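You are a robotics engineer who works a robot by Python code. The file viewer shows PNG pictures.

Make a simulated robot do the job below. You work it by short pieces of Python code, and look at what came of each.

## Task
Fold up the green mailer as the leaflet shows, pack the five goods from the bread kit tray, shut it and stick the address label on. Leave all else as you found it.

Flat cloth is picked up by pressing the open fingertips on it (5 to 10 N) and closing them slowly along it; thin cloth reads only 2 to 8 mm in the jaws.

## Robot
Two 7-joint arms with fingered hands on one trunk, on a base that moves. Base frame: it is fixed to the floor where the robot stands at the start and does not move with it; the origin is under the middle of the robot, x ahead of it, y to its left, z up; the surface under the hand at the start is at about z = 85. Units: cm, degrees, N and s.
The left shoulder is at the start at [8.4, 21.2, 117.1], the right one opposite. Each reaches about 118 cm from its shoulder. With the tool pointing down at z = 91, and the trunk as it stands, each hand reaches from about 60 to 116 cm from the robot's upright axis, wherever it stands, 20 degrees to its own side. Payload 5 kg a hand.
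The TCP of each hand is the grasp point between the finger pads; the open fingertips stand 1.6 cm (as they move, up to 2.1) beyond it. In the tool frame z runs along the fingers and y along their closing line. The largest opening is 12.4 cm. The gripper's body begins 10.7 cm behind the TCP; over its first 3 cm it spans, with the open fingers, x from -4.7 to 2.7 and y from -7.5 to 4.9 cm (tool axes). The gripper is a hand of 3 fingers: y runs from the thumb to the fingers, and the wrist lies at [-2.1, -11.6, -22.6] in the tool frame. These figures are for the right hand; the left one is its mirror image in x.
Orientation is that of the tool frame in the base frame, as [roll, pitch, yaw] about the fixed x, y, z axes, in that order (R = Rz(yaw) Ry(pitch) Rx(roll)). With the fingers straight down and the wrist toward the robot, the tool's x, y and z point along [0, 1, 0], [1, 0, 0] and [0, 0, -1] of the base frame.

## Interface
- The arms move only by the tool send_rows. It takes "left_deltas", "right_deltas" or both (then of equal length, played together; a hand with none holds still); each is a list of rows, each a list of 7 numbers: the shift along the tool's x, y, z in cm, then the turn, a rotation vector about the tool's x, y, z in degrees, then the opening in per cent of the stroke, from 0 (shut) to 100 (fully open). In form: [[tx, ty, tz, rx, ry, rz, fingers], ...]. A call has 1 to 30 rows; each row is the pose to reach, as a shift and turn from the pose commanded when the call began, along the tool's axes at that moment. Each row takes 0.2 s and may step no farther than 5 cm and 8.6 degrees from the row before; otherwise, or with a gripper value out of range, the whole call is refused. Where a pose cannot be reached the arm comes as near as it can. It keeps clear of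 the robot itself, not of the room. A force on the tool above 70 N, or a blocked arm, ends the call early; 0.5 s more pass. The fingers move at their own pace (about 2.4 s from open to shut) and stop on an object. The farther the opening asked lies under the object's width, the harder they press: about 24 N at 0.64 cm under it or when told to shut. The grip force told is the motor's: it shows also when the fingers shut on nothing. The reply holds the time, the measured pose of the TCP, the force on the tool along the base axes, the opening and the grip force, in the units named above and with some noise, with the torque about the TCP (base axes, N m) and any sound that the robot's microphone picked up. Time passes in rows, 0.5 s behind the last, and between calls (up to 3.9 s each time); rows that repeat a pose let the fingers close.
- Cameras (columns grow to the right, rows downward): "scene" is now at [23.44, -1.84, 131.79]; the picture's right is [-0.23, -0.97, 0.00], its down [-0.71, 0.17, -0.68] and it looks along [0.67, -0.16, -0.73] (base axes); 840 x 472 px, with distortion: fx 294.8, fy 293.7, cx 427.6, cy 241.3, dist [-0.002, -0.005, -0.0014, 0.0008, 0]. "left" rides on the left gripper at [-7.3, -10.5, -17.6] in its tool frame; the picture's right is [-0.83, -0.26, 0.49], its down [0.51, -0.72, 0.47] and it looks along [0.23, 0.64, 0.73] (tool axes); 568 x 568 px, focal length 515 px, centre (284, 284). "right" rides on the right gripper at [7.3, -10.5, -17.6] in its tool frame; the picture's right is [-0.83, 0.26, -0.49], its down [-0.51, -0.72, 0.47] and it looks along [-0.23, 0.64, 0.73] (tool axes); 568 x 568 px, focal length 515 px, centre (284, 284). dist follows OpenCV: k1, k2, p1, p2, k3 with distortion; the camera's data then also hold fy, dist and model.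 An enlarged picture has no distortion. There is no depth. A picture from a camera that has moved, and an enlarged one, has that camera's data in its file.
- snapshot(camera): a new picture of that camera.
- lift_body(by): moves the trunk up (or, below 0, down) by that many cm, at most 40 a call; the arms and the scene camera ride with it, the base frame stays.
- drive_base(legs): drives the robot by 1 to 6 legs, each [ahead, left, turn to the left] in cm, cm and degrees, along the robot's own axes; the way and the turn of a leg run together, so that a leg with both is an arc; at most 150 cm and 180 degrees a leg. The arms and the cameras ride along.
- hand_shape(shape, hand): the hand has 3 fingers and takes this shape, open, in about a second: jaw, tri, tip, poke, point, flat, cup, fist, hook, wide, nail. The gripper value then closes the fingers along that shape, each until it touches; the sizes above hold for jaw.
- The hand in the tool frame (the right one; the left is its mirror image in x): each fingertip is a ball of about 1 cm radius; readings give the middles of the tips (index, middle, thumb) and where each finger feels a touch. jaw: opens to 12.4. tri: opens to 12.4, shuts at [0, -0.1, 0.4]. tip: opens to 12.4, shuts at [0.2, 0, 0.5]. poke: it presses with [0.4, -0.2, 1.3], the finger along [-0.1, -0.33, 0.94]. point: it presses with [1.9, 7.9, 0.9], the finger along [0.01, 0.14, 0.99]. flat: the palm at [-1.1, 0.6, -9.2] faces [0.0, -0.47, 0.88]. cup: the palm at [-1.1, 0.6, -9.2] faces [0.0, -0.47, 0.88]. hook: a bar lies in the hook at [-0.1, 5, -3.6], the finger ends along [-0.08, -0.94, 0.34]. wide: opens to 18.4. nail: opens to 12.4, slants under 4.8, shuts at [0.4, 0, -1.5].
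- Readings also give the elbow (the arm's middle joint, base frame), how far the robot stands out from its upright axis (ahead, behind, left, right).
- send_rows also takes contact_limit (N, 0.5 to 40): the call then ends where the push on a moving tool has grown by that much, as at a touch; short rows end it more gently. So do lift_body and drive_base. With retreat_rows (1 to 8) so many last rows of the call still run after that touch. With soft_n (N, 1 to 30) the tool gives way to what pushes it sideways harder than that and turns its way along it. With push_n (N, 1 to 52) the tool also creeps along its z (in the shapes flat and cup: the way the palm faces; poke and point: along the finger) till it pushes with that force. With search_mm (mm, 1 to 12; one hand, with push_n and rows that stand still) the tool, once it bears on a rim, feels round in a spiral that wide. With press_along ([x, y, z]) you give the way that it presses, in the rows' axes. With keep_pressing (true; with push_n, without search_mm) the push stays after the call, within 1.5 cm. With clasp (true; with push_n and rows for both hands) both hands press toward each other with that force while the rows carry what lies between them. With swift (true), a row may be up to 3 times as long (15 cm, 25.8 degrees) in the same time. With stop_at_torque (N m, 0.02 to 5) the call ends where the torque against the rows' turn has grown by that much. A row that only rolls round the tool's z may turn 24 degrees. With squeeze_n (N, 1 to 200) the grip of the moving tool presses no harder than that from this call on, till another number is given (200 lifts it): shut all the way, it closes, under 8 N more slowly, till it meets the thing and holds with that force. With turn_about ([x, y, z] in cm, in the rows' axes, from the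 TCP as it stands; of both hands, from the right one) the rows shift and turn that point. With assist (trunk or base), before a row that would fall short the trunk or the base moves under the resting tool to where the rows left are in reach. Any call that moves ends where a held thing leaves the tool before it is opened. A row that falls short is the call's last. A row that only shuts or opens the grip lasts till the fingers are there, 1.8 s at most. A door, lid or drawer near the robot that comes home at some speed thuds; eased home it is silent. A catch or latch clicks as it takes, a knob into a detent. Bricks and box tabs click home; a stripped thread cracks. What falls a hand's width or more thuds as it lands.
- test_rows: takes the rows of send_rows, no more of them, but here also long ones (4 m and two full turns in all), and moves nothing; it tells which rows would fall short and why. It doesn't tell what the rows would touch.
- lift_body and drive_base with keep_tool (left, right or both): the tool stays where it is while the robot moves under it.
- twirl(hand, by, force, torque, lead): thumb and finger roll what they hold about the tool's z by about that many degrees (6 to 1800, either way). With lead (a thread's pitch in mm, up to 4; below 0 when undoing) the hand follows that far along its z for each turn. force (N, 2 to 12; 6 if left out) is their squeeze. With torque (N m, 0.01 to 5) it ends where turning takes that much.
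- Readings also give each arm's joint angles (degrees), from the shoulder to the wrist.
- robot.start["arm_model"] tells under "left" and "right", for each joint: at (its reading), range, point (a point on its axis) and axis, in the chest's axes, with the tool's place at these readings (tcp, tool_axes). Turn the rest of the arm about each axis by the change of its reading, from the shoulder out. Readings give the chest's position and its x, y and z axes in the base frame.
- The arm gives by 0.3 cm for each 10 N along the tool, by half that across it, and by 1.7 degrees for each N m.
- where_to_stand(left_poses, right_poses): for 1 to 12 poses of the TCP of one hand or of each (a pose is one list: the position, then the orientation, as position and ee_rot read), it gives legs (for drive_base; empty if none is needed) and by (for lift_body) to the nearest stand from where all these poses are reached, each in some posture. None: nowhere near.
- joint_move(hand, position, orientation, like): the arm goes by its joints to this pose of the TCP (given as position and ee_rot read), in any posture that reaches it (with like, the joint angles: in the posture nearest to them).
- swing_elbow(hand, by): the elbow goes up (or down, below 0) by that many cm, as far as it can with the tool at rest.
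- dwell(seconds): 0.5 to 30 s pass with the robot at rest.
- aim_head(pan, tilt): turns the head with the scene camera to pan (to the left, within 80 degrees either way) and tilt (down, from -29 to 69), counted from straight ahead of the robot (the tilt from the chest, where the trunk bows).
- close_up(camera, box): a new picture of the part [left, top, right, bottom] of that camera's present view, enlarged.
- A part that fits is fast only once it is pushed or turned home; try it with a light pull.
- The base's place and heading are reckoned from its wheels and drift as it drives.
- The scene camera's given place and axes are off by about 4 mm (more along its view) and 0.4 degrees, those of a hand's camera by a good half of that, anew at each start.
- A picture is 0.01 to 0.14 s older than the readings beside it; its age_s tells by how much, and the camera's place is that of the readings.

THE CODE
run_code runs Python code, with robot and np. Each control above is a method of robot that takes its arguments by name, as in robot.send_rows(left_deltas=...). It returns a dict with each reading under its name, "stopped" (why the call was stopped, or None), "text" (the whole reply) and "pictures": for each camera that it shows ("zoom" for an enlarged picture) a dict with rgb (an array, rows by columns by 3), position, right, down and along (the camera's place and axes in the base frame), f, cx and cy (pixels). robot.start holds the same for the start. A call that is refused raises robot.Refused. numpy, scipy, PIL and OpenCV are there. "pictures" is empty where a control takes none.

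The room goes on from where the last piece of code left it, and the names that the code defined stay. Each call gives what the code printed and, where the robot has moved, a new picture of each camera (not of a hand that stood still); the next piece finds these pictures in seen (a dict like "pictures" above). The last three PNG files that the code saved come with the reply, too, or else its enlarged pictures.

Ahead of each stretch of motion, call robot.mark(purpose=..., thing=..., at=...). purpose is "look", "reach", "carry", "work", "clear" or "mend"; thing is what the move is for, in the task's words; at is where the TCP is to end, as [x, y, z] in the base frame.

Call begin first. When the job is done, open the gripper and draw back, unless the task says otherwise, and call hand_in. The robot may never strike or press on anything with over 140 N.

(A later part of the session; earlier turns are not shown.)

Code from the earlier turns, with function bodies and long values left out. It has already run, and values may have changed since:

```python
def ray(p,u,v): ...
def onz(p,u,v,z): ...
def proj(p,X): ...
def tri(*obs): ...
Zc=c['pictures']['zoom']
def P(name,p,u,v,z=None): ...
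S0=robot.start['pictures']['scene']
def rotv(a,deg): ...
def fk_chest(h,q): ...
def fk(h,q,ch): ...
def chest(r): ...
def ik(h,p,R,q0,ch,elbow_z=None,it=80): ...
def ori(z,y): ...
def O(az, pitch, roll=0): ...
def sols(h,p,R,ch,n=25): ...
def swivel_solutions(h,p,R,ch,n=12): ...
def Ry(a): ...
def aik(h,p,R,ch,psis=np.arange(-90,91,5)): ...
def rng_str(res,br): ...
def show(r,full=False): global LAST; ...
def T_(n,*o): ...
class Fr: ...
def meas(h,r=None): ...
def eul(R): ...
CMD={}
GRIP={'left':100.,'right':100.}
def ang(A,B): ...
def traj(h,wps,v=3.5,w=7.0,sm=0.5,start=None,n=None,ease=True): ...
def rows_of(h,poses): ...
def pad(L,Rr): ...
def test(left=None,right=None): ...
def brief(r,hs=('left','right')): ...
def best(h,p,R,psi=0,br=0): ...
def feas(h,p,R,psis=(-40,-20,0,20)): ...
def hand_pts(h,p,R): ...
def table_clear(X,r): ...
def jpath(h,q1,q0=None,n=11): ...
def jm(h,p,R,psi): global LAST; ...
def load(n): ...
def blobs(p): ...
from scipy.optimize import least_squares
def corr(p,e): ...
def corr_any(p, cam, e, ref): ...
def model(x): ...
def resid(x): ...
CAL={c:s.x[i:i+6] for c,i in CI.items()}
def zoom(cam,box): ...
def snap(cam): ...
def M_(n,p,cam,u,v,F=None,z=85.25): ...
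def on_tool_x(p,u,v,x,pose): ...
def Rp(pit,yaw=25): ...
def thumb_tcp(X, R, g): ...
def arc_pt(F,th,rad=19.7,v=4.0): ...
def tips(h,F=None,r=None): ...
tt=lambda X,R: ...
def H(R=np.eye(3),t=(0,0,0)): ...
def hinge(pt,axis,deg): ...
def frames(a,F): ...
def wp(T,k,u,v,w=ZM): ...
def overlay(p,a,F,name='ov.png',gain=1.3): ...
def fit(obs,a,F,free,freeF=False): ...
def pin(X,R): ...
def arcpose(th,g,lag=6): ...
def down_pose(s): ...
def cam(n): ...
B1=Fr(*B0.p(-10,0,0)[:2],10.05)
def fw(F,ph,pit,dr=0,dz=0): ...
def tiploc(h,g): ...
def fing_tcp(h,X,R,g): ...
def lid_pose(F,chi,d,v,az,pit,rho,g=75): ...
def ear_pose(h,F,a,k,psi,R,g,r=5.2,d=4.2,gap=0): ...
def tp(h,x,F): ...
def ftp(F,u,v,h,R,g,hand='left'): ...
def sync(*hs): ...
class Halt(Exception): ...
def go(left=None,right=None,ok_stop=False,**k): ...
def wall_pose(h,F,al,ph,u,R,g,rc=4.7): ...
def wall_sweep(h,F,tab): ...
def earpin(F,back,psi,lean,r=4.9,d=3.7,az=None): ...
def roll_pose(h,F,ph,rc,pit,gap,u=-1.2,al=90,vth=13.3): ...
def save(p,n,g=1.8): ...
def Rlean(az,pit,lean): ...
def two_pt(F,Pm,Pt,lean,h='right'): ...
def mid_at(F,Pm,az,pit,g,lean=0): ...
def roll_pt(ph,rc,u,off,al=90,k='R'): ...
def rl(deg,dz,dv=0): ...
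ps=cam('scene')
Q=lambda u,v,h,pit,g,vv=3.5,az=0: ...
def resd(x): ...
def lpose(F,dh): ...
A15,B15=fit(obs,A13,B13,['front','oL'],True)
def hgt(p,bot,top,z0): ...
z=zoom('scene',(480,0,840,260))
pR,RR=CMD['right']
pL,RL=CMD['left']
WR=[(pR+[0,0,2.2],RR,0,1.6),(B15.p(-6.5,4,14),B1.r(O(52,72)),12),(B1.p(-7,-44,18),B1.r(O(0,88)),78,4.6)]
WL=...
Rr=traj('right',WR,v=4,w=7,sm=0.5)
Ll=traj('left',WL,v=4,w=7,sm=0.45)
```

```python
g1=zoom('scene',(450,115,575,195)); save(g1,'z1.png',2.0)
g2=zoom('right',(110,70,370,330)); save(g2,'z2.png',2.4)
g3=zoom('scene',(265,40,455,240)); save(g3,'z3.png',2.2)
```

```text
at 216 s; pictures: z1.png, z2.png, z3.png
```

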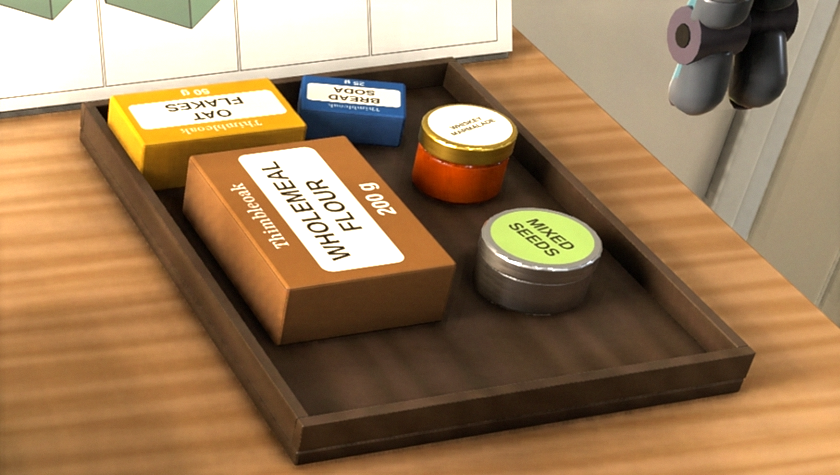

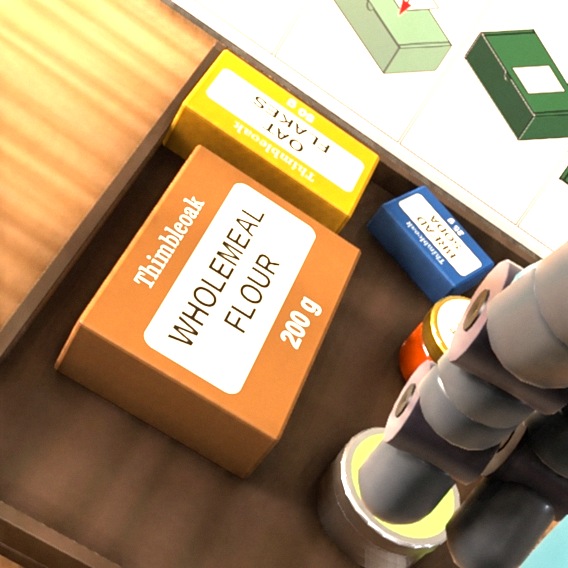

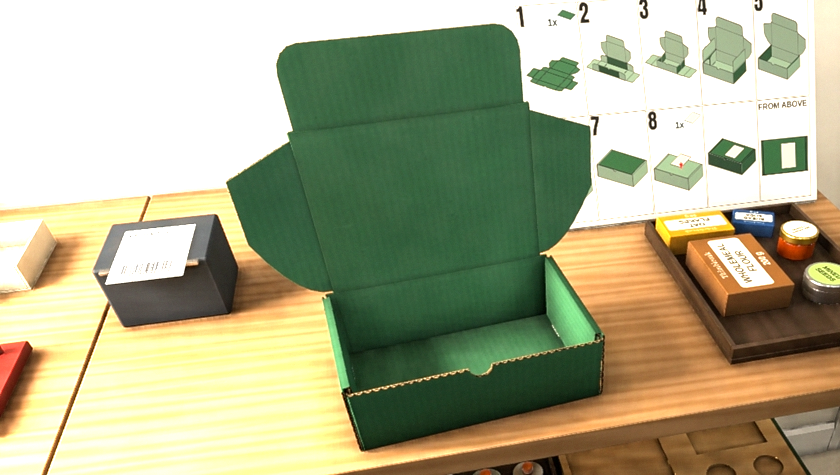

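```python
def fitbox(obs,x0):
    # x: u,v,yaw,a(half along own x),b,z0,z1 in B1
    def cor(x,c):
        cs,sn=np.cos(np.radians(x[2])),np.sin(np.radians(x[2])); a,b=c[0]*x[3],c[1]*x[4]
        return B1.p(x[0]+cs*a-sn*b,x[1]+sn*a+cs*b,x[6] if c[2] else x[5])
    def res(x): return np.r_[np.concatenate([np.cross(cor(x,c)-p['position'],ray(p,*px)) for p,c,px in obs]),0.7*(x[5]-0.4)]
    s=least_squares(res,x0); print(np.round(s.x,2),'size',np.round([2*s.x[3],2*s.x[4],s.x[6]-s.x[5]],2),'res',np.round(np.abs(s.fun).max(),2)); return s.x
FLt,FRt,BRt,BLt,FLb,FRb=(-1,1,1),(-1,-1,1),(1,-1,1),(1,1,1),(-1,1,0),(-1,-1,0)
xf=fitbox([(g1,FLt,(290,289)),(g1,FRt,(456,264)),(g1,BRt,(346,136)),(g1,BLt,(190,156)),(g1,FLb,(279,344)),(g1,FRb,(442,319)),(g2,FLt,(80,321)),(g2,FRt,(277,442)),(g2,BRt,(361,251)),(g2,BLt,(198,146)),(g2,FLb,(56,367)),(g2,FRb,(246,477)),(Zc,FLt,(378,283)),(Zc,FRt,(484,247)),(Zc,BRt,(336,146))],[17,-40,0,6,4,0.5,3.3])
xo=fitbox([(g1,FLt,(145,146)),(g1,FRt,(306,126)),(g1,BRt,(270,79)),(g1,BLt,(111,96)),(g2,FLt,(186,103)),(g2,FRt,(348,219)),(g2,BRt,(380,156)),(g2,BLt,(226,50)),(g2,FLb,(164,143))],[27,-38,0,2.5,4.5,0.5,3.3])
xs=fitbox([(g1,FLt,(299,108)),(g1,FRt,(404,118)),(g1,BRt,(406,83)),(g1,BLt,(303,76)),(g1,FRb,(399,145)),(g2,FLt,(383,205)),(g2,BLt,(424,185)),(g2,BRt,(495,265)),(g2,FRt,(452,289)),(g2,FLb,(368,226))],[29,-47,-25,1.7,2.7,0.5,2.3])
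X,e=tri((g1,469,126),(Zc,416,129)); print('jar top',B1.inv(X).round(2),np.round(e,2),'dia',97/g1['f']*((X-g1['position'])@g1['along'])); Xj=B1.inv(X)
X,e=tri((g1,541,237),(Zc,523,217),(g2,407,487)); print('tin top',B1.inv(X).round(2),np.round(e,2),'dia',122/g1['f']*((X-g1['position'])@g1['along'])); Xt=B1.inv(X)
print('tray rim',[B1.inv(tri(a,b)[0]).round(2) for a,b in [((g1,299,421),(Zc,430,392)),((g1,755,350),(Zc,718,297)),((g1,451,58),(Zc,341,71)),((g1,81,104),(Zc,97,135))]])
obs=[(g3,'front',(-15.2,11.95),(349,395)),(g3,'front',(-8.1,11.95),(365,447)),(g3,'front',(-8.1,-11.95),(599,393)),(g3,'front',(-15.2,-11.95),(602,341)),(g3,'oL',(8,19.55),(324,299)),(g3,'lid',(30.65,11.2),(289,133)),(g3,'lid',(30.65,-11.2),(528,102)),(g3,'lid',(15.25,11.2),(332,291)),(g3,'dL',(27.6,17.55),(227,183)),(g3,'dR',(27.6,-17.55),(589,127))]
A16,B16=fit(obs,A15,B15,['front','lid','dL','dR'],True); BX=B16; print(B1.inv(B16.o))
```

```text
[ 16.15 -38.34   0.66   6.04   4.15   1.08   4.2 ] size [12.09  8.3   3.12] res 0.48
[ 27.87 -37.06  -1.07   2.68   4.43   0.72   3.4 ] size [5.36 8.86 2.68] res 0.22
[ 29.53 -46.17 -25.35   1.93   2.78   0.67   2.3 ] size [3.86 5.56 1.63] res 0.19
jar top [ 21.21 -48.45   4.53] [0.09 0.09] dia 4.870165832399716
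tin top [ 12.   -48.04   3.68] [0.24 0.15 0.17] dia 5.737022053246351
tray rim [array([  2.63, -31.93,   2.58]), array([  2.31, -53.33,   2.78]), array([ 31.84, -53.08,   2.6 ]), array([ 31.2 , -31.33,   2.8 ])]
{'front': 85.2, 'back': 86.5, 'lid': -2.4, 'dL': 12.7, 'BL': 90.0, 'FL': 90.0, 'BR': 90.0, 'FR': 90.0, 'oR': 88.0, 'iR': 180.0, 'oL': 89.1, 'iL': 180.0, 'dR': -2.1} Fr(64.39,-23.91,16.27,85.00) res [0.07 0.19 0.08 0.07 0.41 0.09 0.01 0.23 0.03 0.  ]
[ 8.1  -4.14  0.  ]
at 216 s; pictures: none, as the robot has not moved
```

```python
pR,RR=CMD['right']
robot.mark(purpose='reach',thing='the five goods in the bread kit tray',at=[float(x) for x in pR+B1.R@np.array([9,-12,0])])
LAST=robot.drive_base(legs=[[9,-12,0]]); sync(); brief(LAST); print(LAST['text'][-420:])
g4=zoom('scene',(400,130,550,230)); save(g4,'z1.png',2.0)
g5=zoom('right',(0,110,330,440)); save(g5,'z2.png',2.4)
```

```text
left: box [-8.85 29.19 20.35] F [ 0.92 -0.79 -0.2 ] T [ 0.03 -0.01  0.02] w 3.74 gf 0.0 err 0.0 0.0
    q [87.0, 85.9, -43.0, 120.5, 99.3, -55.0, -6.4] elbow [-5.29, 26.3, 116.13]
    left_fingertips [[-0.77, 2.76, 0.53], [1.51, 2.76, 0.34], [0.12, -2.97, 0.32]]
 right: box [-12.06 -50.73  18.15] F [-0.59 -0.24  0.1 ] T [-0.03 -0.01  0.01] w 9.53 gf 0.1 err 0.0 0.0
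    q [105.8, 80.2, -62.0, 115.2, 71.0, -70.2, 35.4] elbow [21.69, -107.57, 115.67]
    right_fingertips [[0.82, 5.73, 0.51], [-1.48, 5.78, 0.51], [-0.15, -6.08, 0.28]]
8, 0.51], [-0.15, -6.08, 0.28]]
right_joint angles: [105.8, 80.2, -62.0, 115.2, 71.0, -70.2, 35.4]
right_elbow: [21.69, -107.57, 115.67]
trunk travel left (down, up): [-36.6, 19.7]
robot x, y, heading: [-8.72, -44.53, 9.3]
stands out: [78.5, 28.0, 76.9, 76.2]
chest position: [-1.99, -42.77, 118.35]
chest axes: [[0.8393, 0.138, -0.5258], [-0.1618, 0.9868, 0.0007], [0.519, 0.0845, 0.8506]]
head pan, tilt: [-13.2, 46.8]
at 218 s; pictures: scene, right, left, z1.png, z2.png
```

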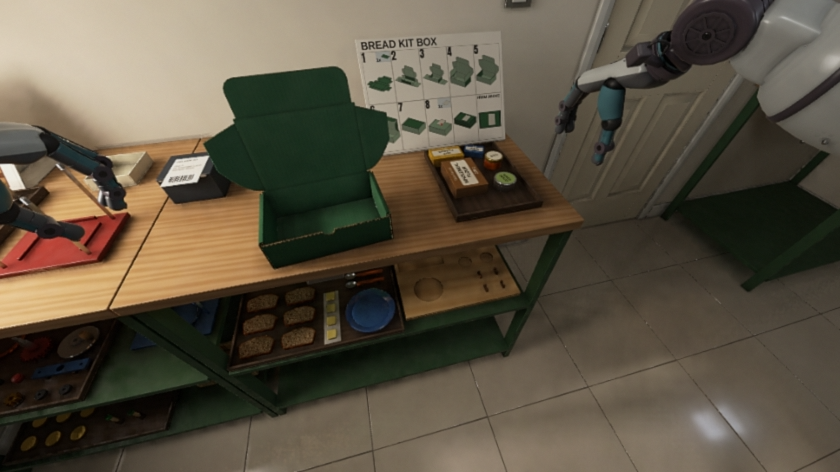

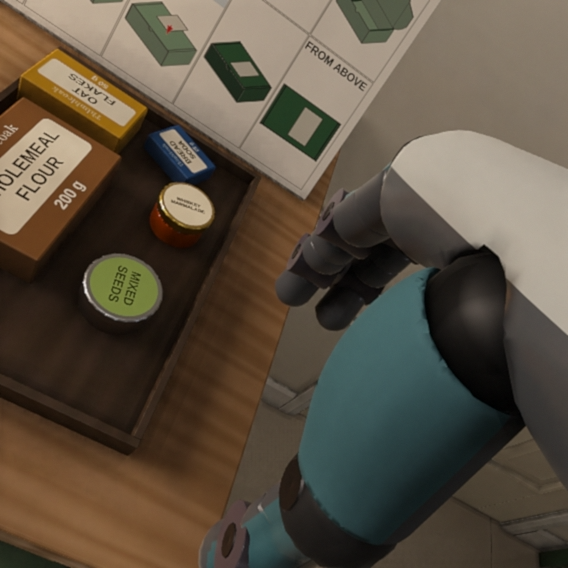

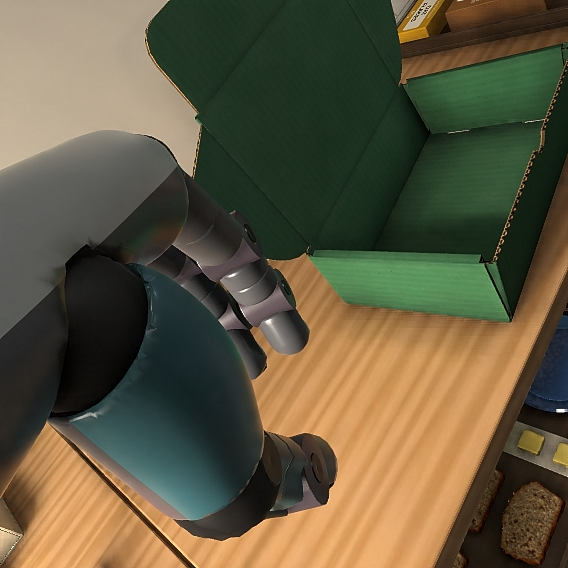

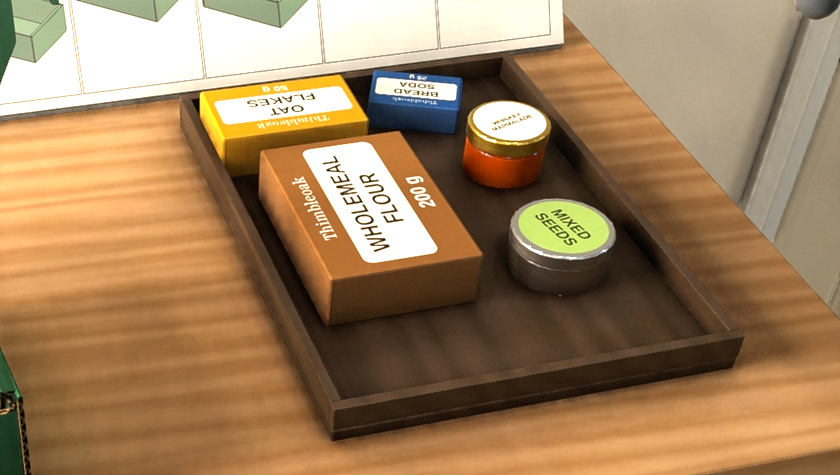

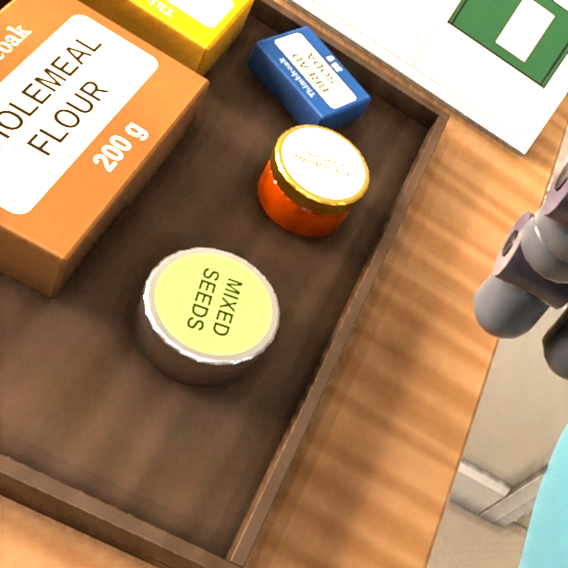

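```python
GRIP['right']=78
g6=zoom('right',(0,30,240,230)); save(g6,'z1.png',2.6)
g7=zoom('left',(380,0,568,90)); save(g7,'z2.png',2.6)
g8=zoom('scene',(420,138,510,180)); save(g8,'z3.png',2.4)
```

```text
at 218 s; pictures: z1.png, z2.png, z3.png
```

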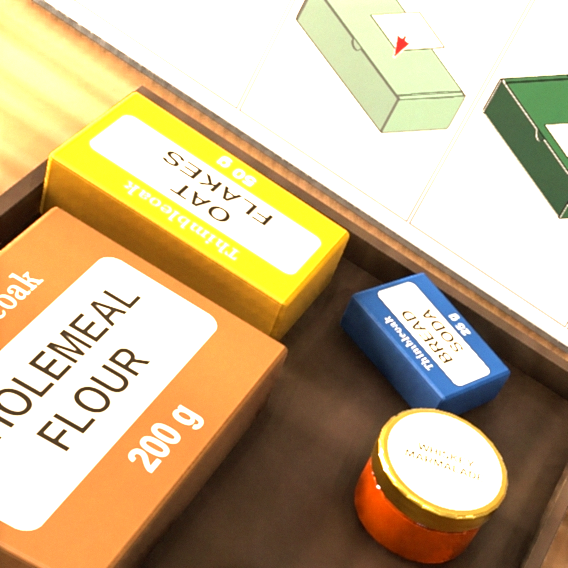

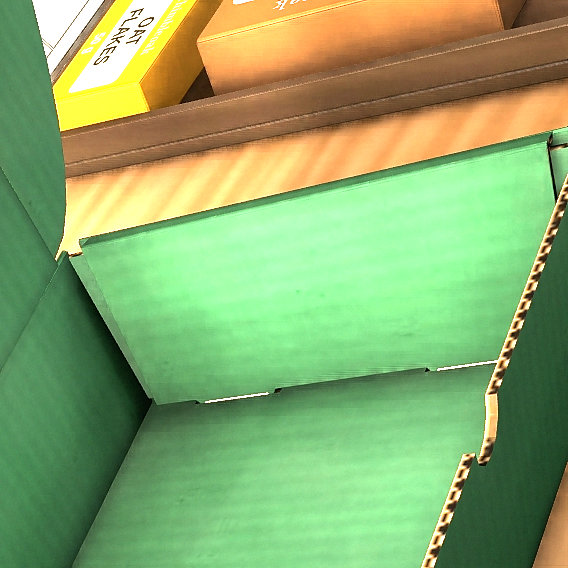

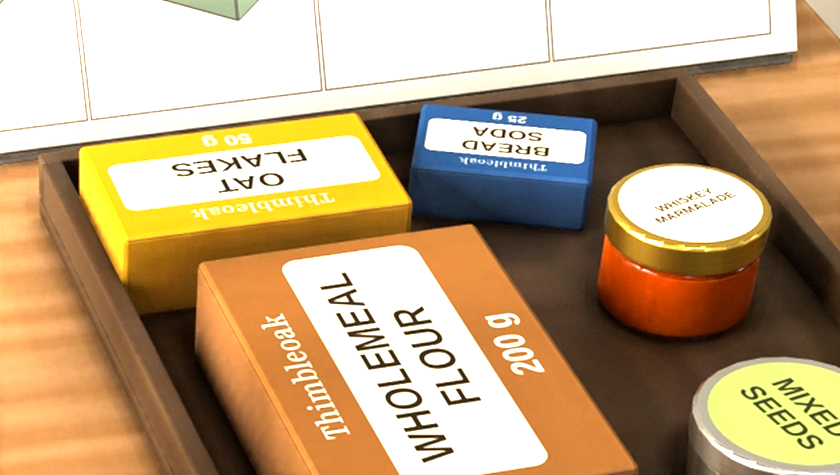

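```python
BRb=(1,-1,0)
def fitbox(obs,x0,z0=0.6):
    def cor(x,c):
        cs,sn=np.cos(np.radians(x[2])),np.sin(np.radians(x[2])); a,b=c[0]*x[3],c[1]*x[4]
        return B1.p(x[0]+cs*a-sn*b,x[1]+sn*a+cs*b,x[6] if c[2] else x[5])
    def res(x): return np.r_[np.concatenate([np.cross(cor(x,c)-p['position'],ray(p,*px)) for p,c,px in obs]),0.3*(x[5]-z0)]
    s=least_squares(res,x0); print(np.round(s.x,2),'size',np.round([2*s.x[3],2*s.x[4],s.x[6]-s.x[5]],2),'res',np.round(np.abs(s.fun).max(),2)); return s.x
xf=fitbox([(g4,FLt,(331,279)),(g4,FRt,(481,254)),(g4,BRt,(400,131)),(g4,BLt,(261,151)),(g4,FLb,(328,325)),(g4,FRb,(473,301)),(g5,FRt,(68,259)),(g5,BRt,(209,82)),(g5,FRb,(51,297)),(g6,BLt,(55,207)),(g6,BRt,(286,349)),(g7,BLt,(198,40))],xf)
xo=fitbox([(g8,FLt,(127,241)),(g8,FRt,(410,202)),(g8,BRt,(356,113)),(g8,BLt,(80,146)),(g8,FLb,(132,314)),(g6,FLt,(49,154)),(g6,FRt,(284,305)),(g6,BRt,(348,234)),(g6,BLt,(137,92)),(g6,BRb,(330,282)),(g7,FLt,(141,83))],xo)
xs=fitbox([(g8,FLt,(412,168)),(g8,FRt,(589,180)),(g8,BRt,(596,119)),(g8,BLt,(424,104)),(g8,FRb,(581,229)),(g8,FLb,(411,213)),(g6,FLt,(353,296)),(g6,BLt,(423,273)),(g6,BRt,(510,372)),(g6,FRt,(440,404)),(g6,FLb,(342,326))],xs)
X,e=tri((g8,690,202),(g6,443,463)); Xj=B1.inv(X); print('jar top',Xj.round(2),np.round(e,2),'dia',166/g8['f']*((X-g8['position'])@g8['along']))
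X,e=tri((g4,563,228),(g5,211,305)); Xt=B1.inv(X); print('tin top',Xt.round(2),np.round(e,2),'dia',106/g4['f']*((X-g4['position'])@g4['along']))
print('rim outer',[B1.inv(tri(a,b)[0]).round(2) for a,b in [((g8,688,74),(g5,451,116)),((g4,745,336),(g5,238,565))]])
for hh in (2.6,):
  print('back rim inner',B1.inv(onz(g8,500,100,85+hh)).round(2),B1.inv(onz(g8,380,117,85+hh)).round(2),B1.inv(onz(g6,400,264,85+hh)).round(2),'outer',B1.inv(onz(g8,500,92,85+hh)).round(2),'left rim inner',B1.inv(onz(g8,100,245,85+hh)).round(2),B1.inv(onz(g4,342,400,85+hh)).round(2),'right inner',B1.inv(onz(g8,678,81,85+hh)).round(2))
print('leaflet bottom',B1.inv(onz(g8,400,112,85.3)).round(1),B1.inv(onz(g5,525,152,85.3)).round(1))
g9=zoom('scene',(190,55,410,280)); overlay(g9,A16,B16,'ovs.png',2.2); pl=snap('left'); overlay(pl,A16,B16,'ovl.png',1.8)
z=zoom('left',(430,110,510,150)); save(z,'z2.png',2.4)
```

```text
[ 16.45 -38.21   0.66   6.09   4.12   0.87   3.95] size [12.19  8.25  3.07] res 0.08
[ 27.5  -36.84  -0.15   2.71   4.37   0.99   3.57] size [5.43 8.75 2.58] res 0.13
[ 29.12 -45.86 -24.25   1.95   2.7    0.87   2.47] size [3.89 5.39 1.6 ] res 0.17
jar top [ 21.79 -48.7    4.15] [0.06 0.06] dia 4.861847837428553
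tin top [ 12.17 -47.84   3.38] [0.02 0.02] dia 5.675296006643187
rim outer [array([ 32.99, -53.68,   1.89]), array([  3.36, -53.89,   1.94])]
back rim inner [ 31.46 -46.52   2.6 ] [ 31.37 -42.47   2.6 ] [ 31.54 -43.25   2.6 ] outer [ 31.94 -46.7    2.6 ] left rim inner [ 26.26 -31.99   2.6 ] [  2.74 -32.35   2.6 ] right inner [ 31.22 -52.51   2.6 ]
leaflet bottom [ 35.4 -44.7   0.3] [ 36.3 -59.2   0.3]
at 218 s; pictures: ovs.png, ovl.png, z2.png
```

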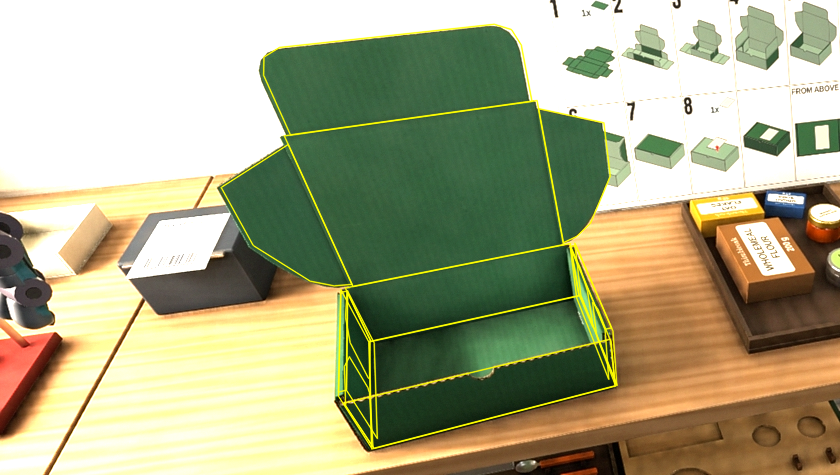

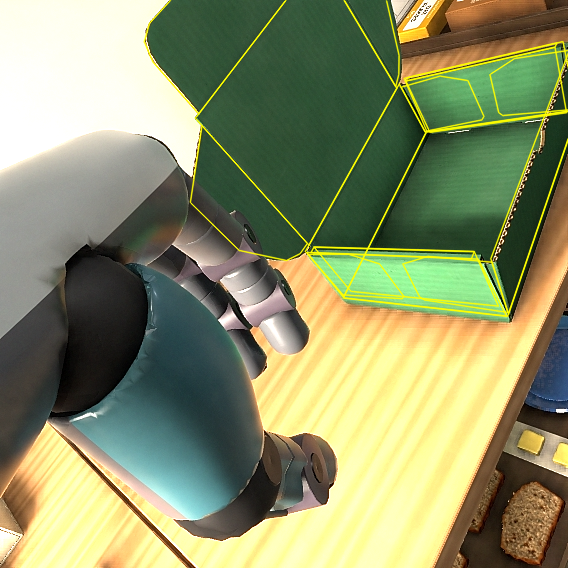

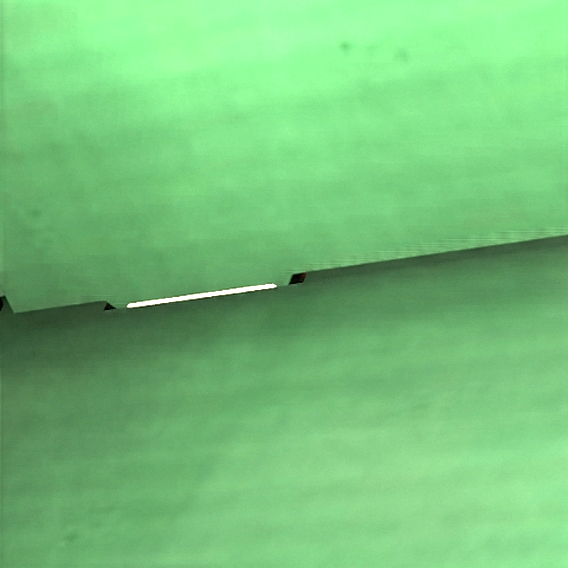

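```python
save(g9,'z1.png',2.2); zl=zoom('left',(280,20,568,340)); save(zl,'z2.png',2.0)
def gpose(F,u,v,h,az,lean=0,xoff=0.,pit=90,yoff=0.):
    R=F.r(Rlean(az,pit,lean)); return F.p(u,v,h)-R@np.array([xoff,yoff,0.4]),R
def gw(w): return float(np.clip((w-0.15)/0.1224,0,100))
def info(h,x,F):
    s=1 if h=='right' else -1
    return str(tp(h,x,F))+' g%d'%x[2]+' wrist'+str(F.inv(x[0]+x[1]@np.array([-2.1*s,-11.6,-22.6])).round(0))+' cam'+str(F.inv(x[0]+x[1]@np.array([7.3*s,-10.5,-17.6])).round(0))
```

```text
at 218 s; pictures: z1.png, z2.png
```

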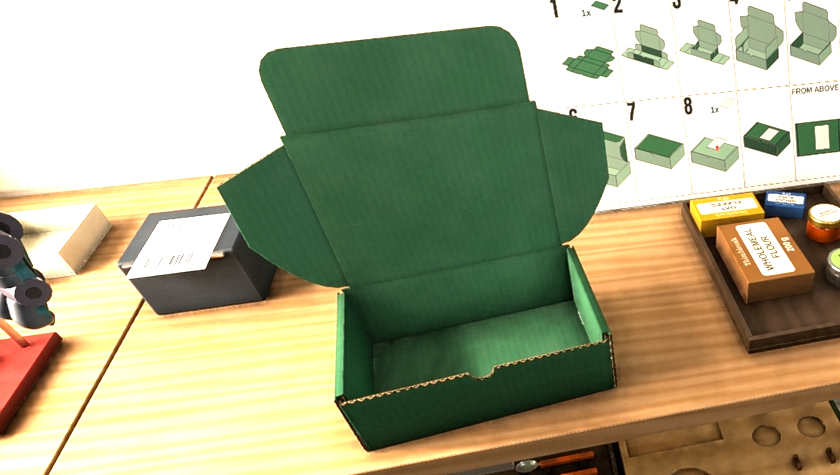

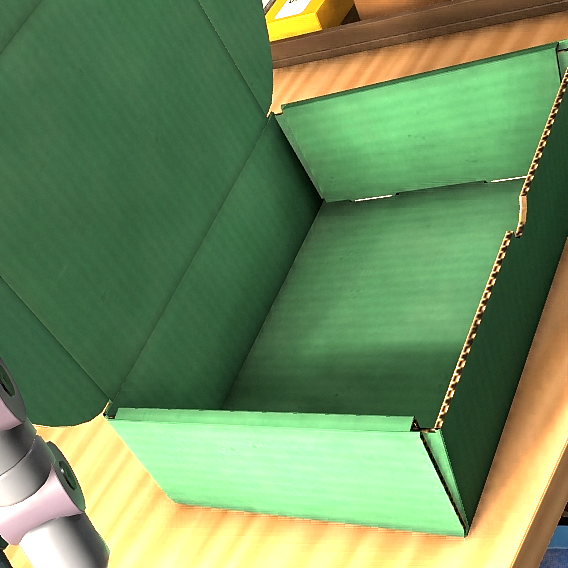

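```python
obs=[(g9,'front',(-15.2,11.95),(343,403)),(g9,'front',(-8.1,11.95),(372,449)),(g9,'front',(-8.1,-11.95),(612,387)),(g9,'front',(-15.2,-11.95),(608,341)),(g9,'oL',(8,19.55),(339,293)),(g9,'lid',(30.65,11.2),(281,136)),(g9,'lid',(30.65,-11.2),(534,101)),(g9,'lid',(15.25,11.2),(348,287)),(g9,'dL',(27.6,17.55),(218,187)),(g9,'dR',(27.6,-17.55),(601,124)),
(zl,'front',(-15.2,11.95),(438,428)),(zl,'oL',(-8,12.15),(464,534)),(zl,'oL',(8,12.15),(175,501)),(zl,'oL',(-8,19.55),(420,432)),(zl,'oL',(8,19.55),(108,419))]
A17,B17=fit(obs,A16,B16,['front','back','lid','dL','dR','oL'],True); BX=B17
pg,Rg=gpose(B1,Xt[0],Xt[1],2.45,52,6,-0.25,yoff=0.1); gt=gw(7.1)
W=[(pg+[0,0,7.5]+B1.R@[-1,-0.8,0],B1.r(Rlean(46,90,6)),gt),(pg+[0,0,2.6],Rg,gt,3),(pg,Rg,gt,1.6)]
Rr=traj('right',W,v=3.5,w=7,sm=0.5)
for x in Rr: print(info('right',x,B1))
test(None,Rr)
```

```text
{'front': 86.3, 'back': 83.3, 'lid': 0.5, 'dL': 9.8, 'BL': 90.0, 'FL': 90.0, 'BR': 90.0, 'FR': 90.0, 'oR': 88.0, 'iR': 180.0, 'oL': 89.2, 'iL': 180.0, 'dR': 2.1} Fr(64.04,-23.72,16.62,85.00) res [0.26 0.27 0.18 0.1  0.14 0.06 0.1  0.15 0.06 0.01 0.12 0.14 0.16 0.19 0.09]
[[7.5, -54.9, 17.8], [7.5, -57.3, 17.8], [-4.1, -55.9, 17.6]] g77 wrist[-11. -58.  40.] cam[ -9. -49.  35.]
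[[8.2, -53.8, 17.1], [8.4, -56.2, 17.1], [-3.2, -55.6, 16.9]] g75 wrist[-10. -58.  40.] cam[ -9. -49.  35.]
[[9.1, -52.2, 16.0], [9.6, -54.6, 16.0], [-1.6, -55.2, 15.8]] g72 wrist[ -8. -58.  39.] cam[ -8. -49.  33.]
[[10.0, -50.7, 14.8], [10.7, -52.9, 14.9], [0.1, -54.7, 14.7]] g69 wrist[ -6. -58.  37.] cam[ -8. -49.  32.]
[[10.9, -49.1, 13.6], [11.9, -51.2, 13.7], [1.9, -54.1, 13.5]] g66 wrist[ -4. -58.  36.] cam[ -7. -49.  31.]
[[11.7, -47.6, 12.4], [13.0, -49.7, 12.6], [3.7, -53.5, 12.4]] g63 wrist[ -2. -57.  35.] cam[ -6. -49.  30.]
[[12.5, -46.3, 11.2], [14.0, -48.2, 11.4], [5.5, -52.8, 11.3]] g60 wrist[ -0. -57.  34.] cam[ -5. -49.  28.]
[[13.3, -45.1, 9.9], [14.9, -46.8, 10.1], [7.2, -52.1, 10.1]] g57 wrist[  2. -57.  33.] cam[ -3. -50.  27.]
[[13.7, -44.3, 7.5], [15.5, -45.8, 7.7], [8.3, -51.6, 7.7]] g56 wrist[  3. -57.  31.] cam[ -2. -50.  25.]
[[14.0, -43.8, 5.0], [15.9, -45.3, 5.3], [8.9, -51.4, 5.3]] g56 wrist[  4. -57.  28.] cam[ -2. -50.  22.]
[[14.1, -43.7, 3.3], [15.9, -45.2, 3.6], [9.1, -51.4, 3.6]] g56 wrist[  5. -57.  27.] cam[ -2. -50.  21.]
[[14.1, -43.7, 2.4], [15.9, -45.2, 2.6], [9.1, -51.4, 2.6]] g56 wrist[  5. -57.  26.] cam[ -2. -50.  20.]
[[14.1, -43.7, 2.3], [15.9, -45.2, 2.5], [9.1, -51.4, 2.5]] g56 wrist[  5. -57.  26.] cam[ -2. -50.  20.]
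TEST 13 rows: every row is in reach
right fingertips at the last pose, as now bent (base frame): [[77.7, -60.7, 87.3], [79.7, -61.8, 87.5], [72.9, -71.6, 87.6]]
at 218 s; pictures: scene
```

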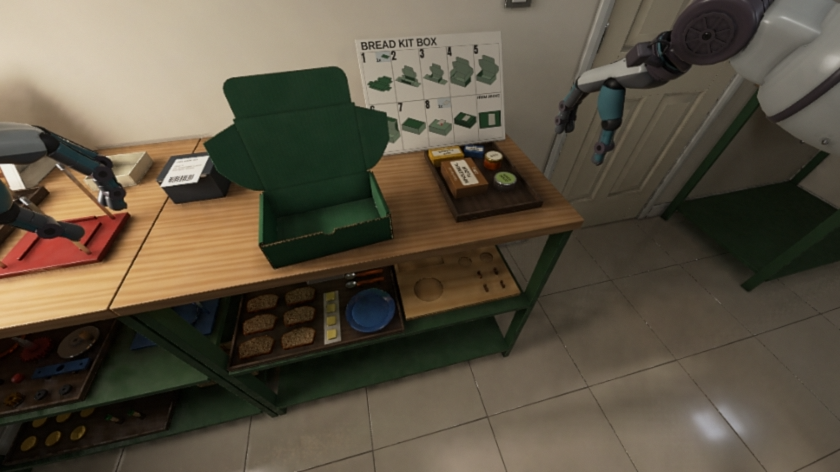

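```python
pg,Rg=gpose(B1,Xt[0],Xt[1],2.5,42,5,-0.25,yoff=0.1)
W=[(pg+[0,0,7.5]+B1.R@[-1,-0.8,0],B1.r(Rlean(37,90,5)),gt),(pg+[0,0,2.6],Rg,gt,3),(pg,Rg,gt,1.6)]
Rr=traj('right',W,v=3.5,w=7,sm=0.5)
robot.mark(purpose='reach',thing='mixed seeds tin',at=[float(x) for x in pg])
r=go(None,Rr,quiet=True); print(r['right_wrist_force'],r['right_touch'] if 'right_touch' in r else None)
if np.linalg.norm(r['right_wrist_force'])<3:
    r=go(None,[(pg,Rg,30)],squeeze_n=12)
    print(tips('right',B1).round(2))
```

```text
[0.1, -1.1, 0.5] [[1.77, 5.87, -1.23], None, None]
  * right joints allow a turn about the tool's z of: [170.0, -160.0]
 left: box [-8.42 29.13 20.16] F [-0.56  0.58 -0.5 ] T [-0.02  0.03  0.02] w 3.74 gf 0.0 err 0.26 0.1
 right: box [ -0.99 -43.97   2.98] F [-0.32 -0.01  0.  ] T [ 0.    0.01 -0.01] w 4.52 gf 12.2 err 0.12 0.5
    q [96.8, 63.2, -65.2, 96.0, 83.4, -56.5, -15.5] elbow [32.14, -100.27, 108.64]
    right_mean force [-0.02, -0.07, -0.13]
    right_fingertips [[0.81, 3.01, 0.45], [-1.65, 3.25, 0.43], [0.14, -3.62, 0.34]]
    right_touch [[0.52, 2.48, 0.35], [-1.28, 2.6, 0.47], [-0.19, -2.81, 0.35]]
[[ 13.57 -45.1    2.44]
 [ 15.38 -46.77   2.69]
 [  9.07 -50.01   2.65]]
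at 223 s; pictures: scene, right
```

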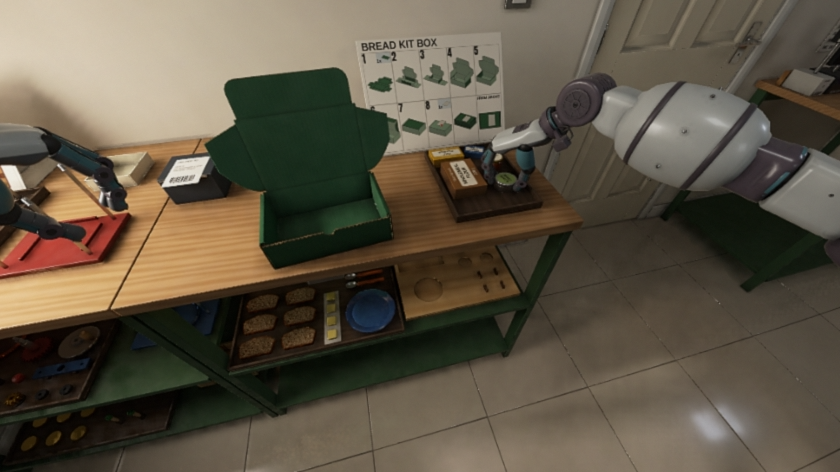

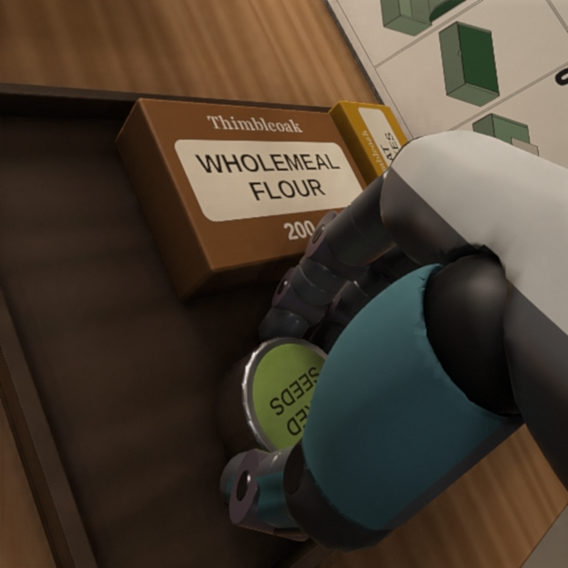

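```python
def place_pose(F,u,v,hT,az,lean,c,pit=90):
    R=F.r(Rlean(az,pit,lean)); p=F.p(u,v,0)-R@np.array([c[0],c[1],0.4]); p[2]=85+hT; return p,R
def lower(h,dz,n,lim=4,g=None):
    p,R=CMD[h]; rows=[(p+[0,0,-dz*(i+1)/n],R,GRIP[h] if g is None else g) for i in range(n)]
    return go(*((rows,None) if h=='left' else (None,rows)),contact_limit=lim)
pp,Rp2=place_pose(B17,-2.3,-5.3,2.85,45,5,(-0.45,-0.1))
W=[(pg+[0,0,5],Rg,30,2.6),(B1.p(9,-38,12.3),B1.r(Rlean(44,90,5)),30),(pp+[0,0,9.6]+B17.R@[0,-1.5,0],Rp2,30,4.3),(pp+[0,0,6],Rp2,30,3),(pp,Rp2,30,2.4)]
Rr=traj('right',W,v=3.8,w=7,sm=0.5)
for x in Rr[-9:]: print(info('right',x,B17))
if test(None,Rr):
    robot.mark(purpose='carry',thing='mixed seeds tin',at=[float(x) for x in pp-[0,0,0.5]])
    r=go(None,Rr,quiet=True); print(r['right_wrist_force'],r['right_touch'])
    r=lower('right',0.9,3,3)
    print(tips('right',B17).round(2))
```

```text
[[-1.0, -15.5, 11.9], [0.6, -17.3, 12.1], [-4.8, -20.0, 12.1]] g30 wrist[-11. -26.  35.] cam[-16. -18.  29.]
[[-1.0, -11.4, 11.9], [0.6, -13.2, 12.1], [-4.7, -16.0, 12.1]] g30 wrist[-11. -22.  35.] cam[-16. -15.  29.]
[[-1.1, -7.1, 11.9], [0.6, -8.8, 12.1], [-4.7, -11.8, 12.1]] g30 wrist[-11. -18.  35.] cam[-16. -11.  29.]
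[[-1.1, -3.8, 11.0], [0.6, -5.5, 11.2], [-4.6, -8.5, 11.2]] g30 wrist[-11. -15.  34.] cam[-16.  -8.  28.]
[[-1.1, -2.6, 8.7], [0.6, -4.3, 8.9], [-4.6, -7.3, 8.9]] g30 wrist[-11. -13.  32.] cam[-16.  -6.  26.]
[[-1.1, -2.3, 6.2], [0.6, -4.0, 6.4], [-4.6, -7.0, 6.4]] g30 wrist[-11. -13.  29.] cam[-16.  -6.  24.]
[[-1.1, -2.3, 3.9], [0.6, -4.0, 4.0], [-4.6, -7.0, 4.1]] g30 wrist[-11. -13.  27.] cam[-16.  -6.  21.]
[[-1.1, -2.3, 2.5], [0.6, -4.0, 2.7], [-4.6, -7.0, 2.7]] g30 wrist[-11. -13.  26.] cam[-16.  -6.  20.]
[[-1.1, -2.3, 2.3], [0.6, -4.0, 2.5], [-4.6, -7.0, 2.6]] g30 wrist[-11. -13.  26.] cam[-16.  -6.  20.]
TEST 18 rows: every row is in reach
right fingertips at the last pose, as now bent (base frame): [[63.7, -26.2, 87.3], [65.9, -27.0, 87.5], [61.1, -32.3, 87.4]]
[0.3, -0.1, -1.2] [[0.52, 2.35, 0.34], [-1.4, 2.54, 0.38], [-0.3, -2.8, 0.21]]
  * right joints allow a turn about the tool's z of: [140.0, -190.0]
 left: box [-8.44 29.14 20.16] F [-0.48  0.14 -0.1 ] T [-0.03 -0.02  0.01] w 3.74 gf 0.0 err 0.26 0.1
 right: box [-2.53 -4.93  2.09] F [0.89 0.88 1.7 ] T [ 0.06 -0.03 -0.01] w 4.48 gf 11.1 err 0.15 0.2
    q [102.0, 35.4, -74.5, 108.0, 60.0, -64.2, 18.0] elbow [45.49, -81.87, 104.23]
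    right_fingertips [[0.87, 2.94, 0.43], [-1.49, 3.3, 0.54], [-0.15, -3.47, 0.27]]
    right_touch [[0.5, 2.31, 0.42], [-1.45, 2.62, 0.25], [-0.23, -2.71, 0.18]]
[[-1.03 -2.27  1.59]
 [ 0.89 -3.69  1.7 ]
 [-4.87 -7.51  1.82]]
at 228 s; pictures: scene, right
```

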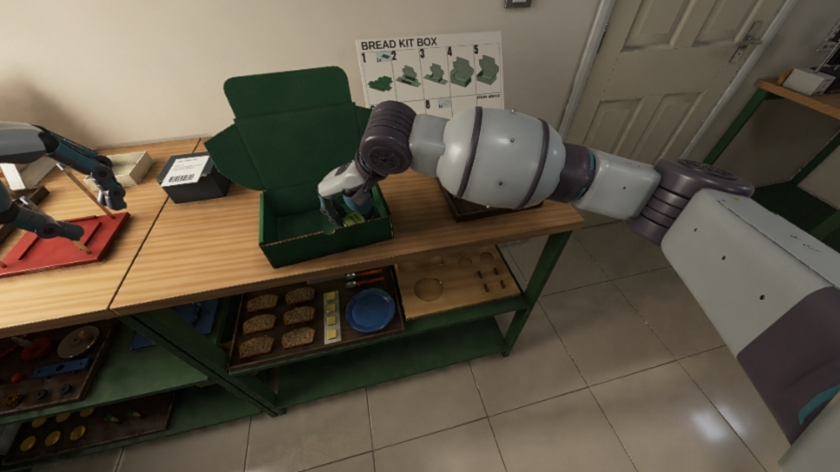

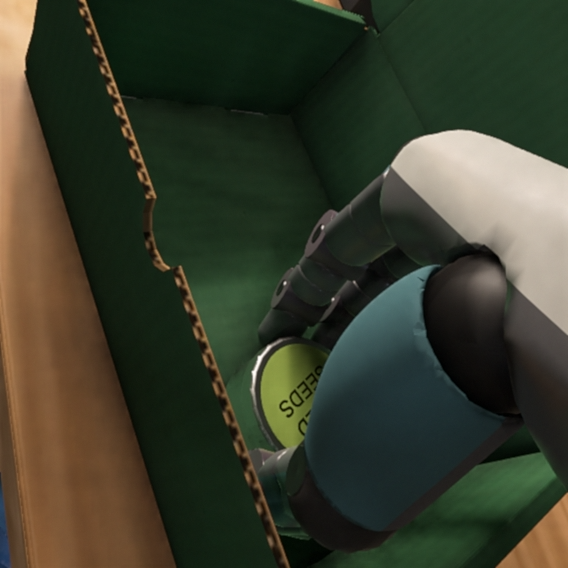

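```python
pr=cam('right'); overlay(pr,A17,B17,'ovr.png',2.2)
p0,R0=CMD['right']; GRIP['right']=36
pg,Rg=gpose(B1,Xj[0],Xj[1],2.85,56,8,-0.4,yoff=0.0); gj=gw(6.1)
Rr=[(p0+[0,0,0.1],R0,44),(p0+[0,0,0.3],R0,44)]
W=[(p0+[0,0,8.8],R0,44,3.2),(B1.p(9,-22,12.5),B1.r(Rlean(53,90,6)),46,4.3),(pg+[0,0,7]+B1.R@[-1,1,0],Rg,gj,4.3),(pg+[0,0,3],Rg,gj,3),(pg,Rg,gj,1.7)]
R2=traj('right',W,v=3.8,w=7,sm=0.5,start=Rr[-1])
for x in R2[:6]: print(info('right',x,B17))
for x in R2[-6:]: print(info('right',x,B1))
if test(None,Rr+R2):
    robot.mark(purpose='clear',thing='mixed seeds tin',at=[float(x) for x in R2[3][0]])
    r=go(None,Rr+R2[:4],quiet=True); print(r['right_width'],r['right_wrist_force'],r.get('right_touch'))
    robot.mark(purpose='reach',thing='whiskey marmalade jar',at=[float(x) for x in pg])
    r=go(None,R2[4:],quiet=True); print(r['right_wrist_force'],r.get('right_touch'))
    if np.linalg.norm(r['right_wrist_force'])<3:
        r=go(None,[(pg,Rg,22)],squeeze_n=14)
        print(tips('right',B1).round(2))
```

```text
[[-0.5, -1.7, 2.0], [1.2, -3.4, 2.2], [-5.2, -7.6, 2.2]] g44 wrist[-11. -13.  25.] cam[-16.  -6.  19.]
[[-0.5, -1.7, 4.0], [1.2, -3.4, 4.2], [-5.2, -7.6, 4.2]] g44 wrist[-11. -13.  27.] cam[-16.  -6.  21.]
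[[-0.5, -1.7, 7.2], [1.2, -3.4, 7.3], [-5.2, -7.6, 7.4]] g44 wrist[-11. -13.  30.] cam[-16.  -6.  25.]
[[-0.4, -2.6, 9.8], [1.3, -4.3, 10.0], [-5.1, -8.5, 10.0]] g44 wrist[-11. -14.  33.] cam[-16.  -7.  27.]
[[0.1, -6.3, 10.8], [1.8, -7.9, 11.0], [-4.6, -12.3, 11.1]] g44 wrist[-10. -18.  34.] cam[-16. -11.  28.]
[[0.7, -10.5, 11.4], [2.4, -12.1, 11.6], [-4.1, -16.5, 11.6]] g45 wrist[-10. -22.  35.] cam[-15. -15.  29.]
[[21.1, -41.5, 9.7], [23.0, -42.8, 10.0], [17.2, -48.6, 10.0]] g48 wrist[ 12. -54.  33.] cam[  6. -48.  27.]
[[22.4, -43.9, 8.1], [24.3, -45.2, 8.4], [18.5, -51.1, 8.4]] g48 wrist[ 13. -57.  31.] cam[  7. -51.  25.]
[[22.9, -44.6, 5.7], [24.9, -45.9, 6.0], [19.1, -51.7, 5.9]] g48 wrist[ 14. -57.  29.] cam[  7. -52.  23.]
[[23.0, -44.7, 3.8], [25.0, -46.0, 4.1], [19.2, -51.8, 4.1]] g48 wrist[ 14. -57.  27.] cam[  8. -52.  21.]
[[23.0, -44.7, 2.8], [25.0, -46.0, 3.1], [19.2, -51.9, 3.0]] g48 wrist[ 14. -57.  26.] cam[  8. -52.  20.]
[[23.0, -44.7, 2.6], [25.0, -46.0, 2.9], [19.2, -51.9, 2.9]] g48 wrist[ 14. -57.  26.] cam[  8. -52.  20.]
TEST 20 rows: every row is in reach
right fingertips at the last pose, as now bent (base frame): [[85.6, -62.3, 87.7], [87.9, -62.9, 87.9], [83.9, -68.4, 87.9]]
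5.5 [-0.5, 0.7, 0.1] None
[-0.1, -0.5, 0.3] None
  * right joints allow a turn about the tool's z of: [200.0, -120.0]
 left: box [-8.42 29.13 20.16] F [-0.51  0.05  0.4 ] T [ 0.01 -0.04  0.  ] w 3.74 gf 0.0 err 0.25 0.1
 right: box [  8.29 -45.74   3.26] F [ 0.11  0.38 -0.1 ] T [-0.   -0.05  0.  ] w 3.76 gf 9.7 err 0.19 0.4
    q [100.7, 51.5, -63.6, 74.6, 93.1, -62.4, -43.9] elbow [39.17, -93.2, 107.02]
    right_mean force [-0.1, 0.03, -0.02]
    right_fingertips [[0.84, 2.48, 0.49], [-1.6, 2.94, 0.54], [0.04, -3.15, 0.23]]
    right_touch [[0.38, 1.88, 0.5], [-1.53, 2.19, 0.33], [-0.06, -2.23, 0.08]]
[[ 22.01 -45.9    2.65]
 [ 24.28 -46.86   2.94]
 [ 19.5  -51.     3.04]]
at 234 s; pictures: scene, right, ovr.png
```

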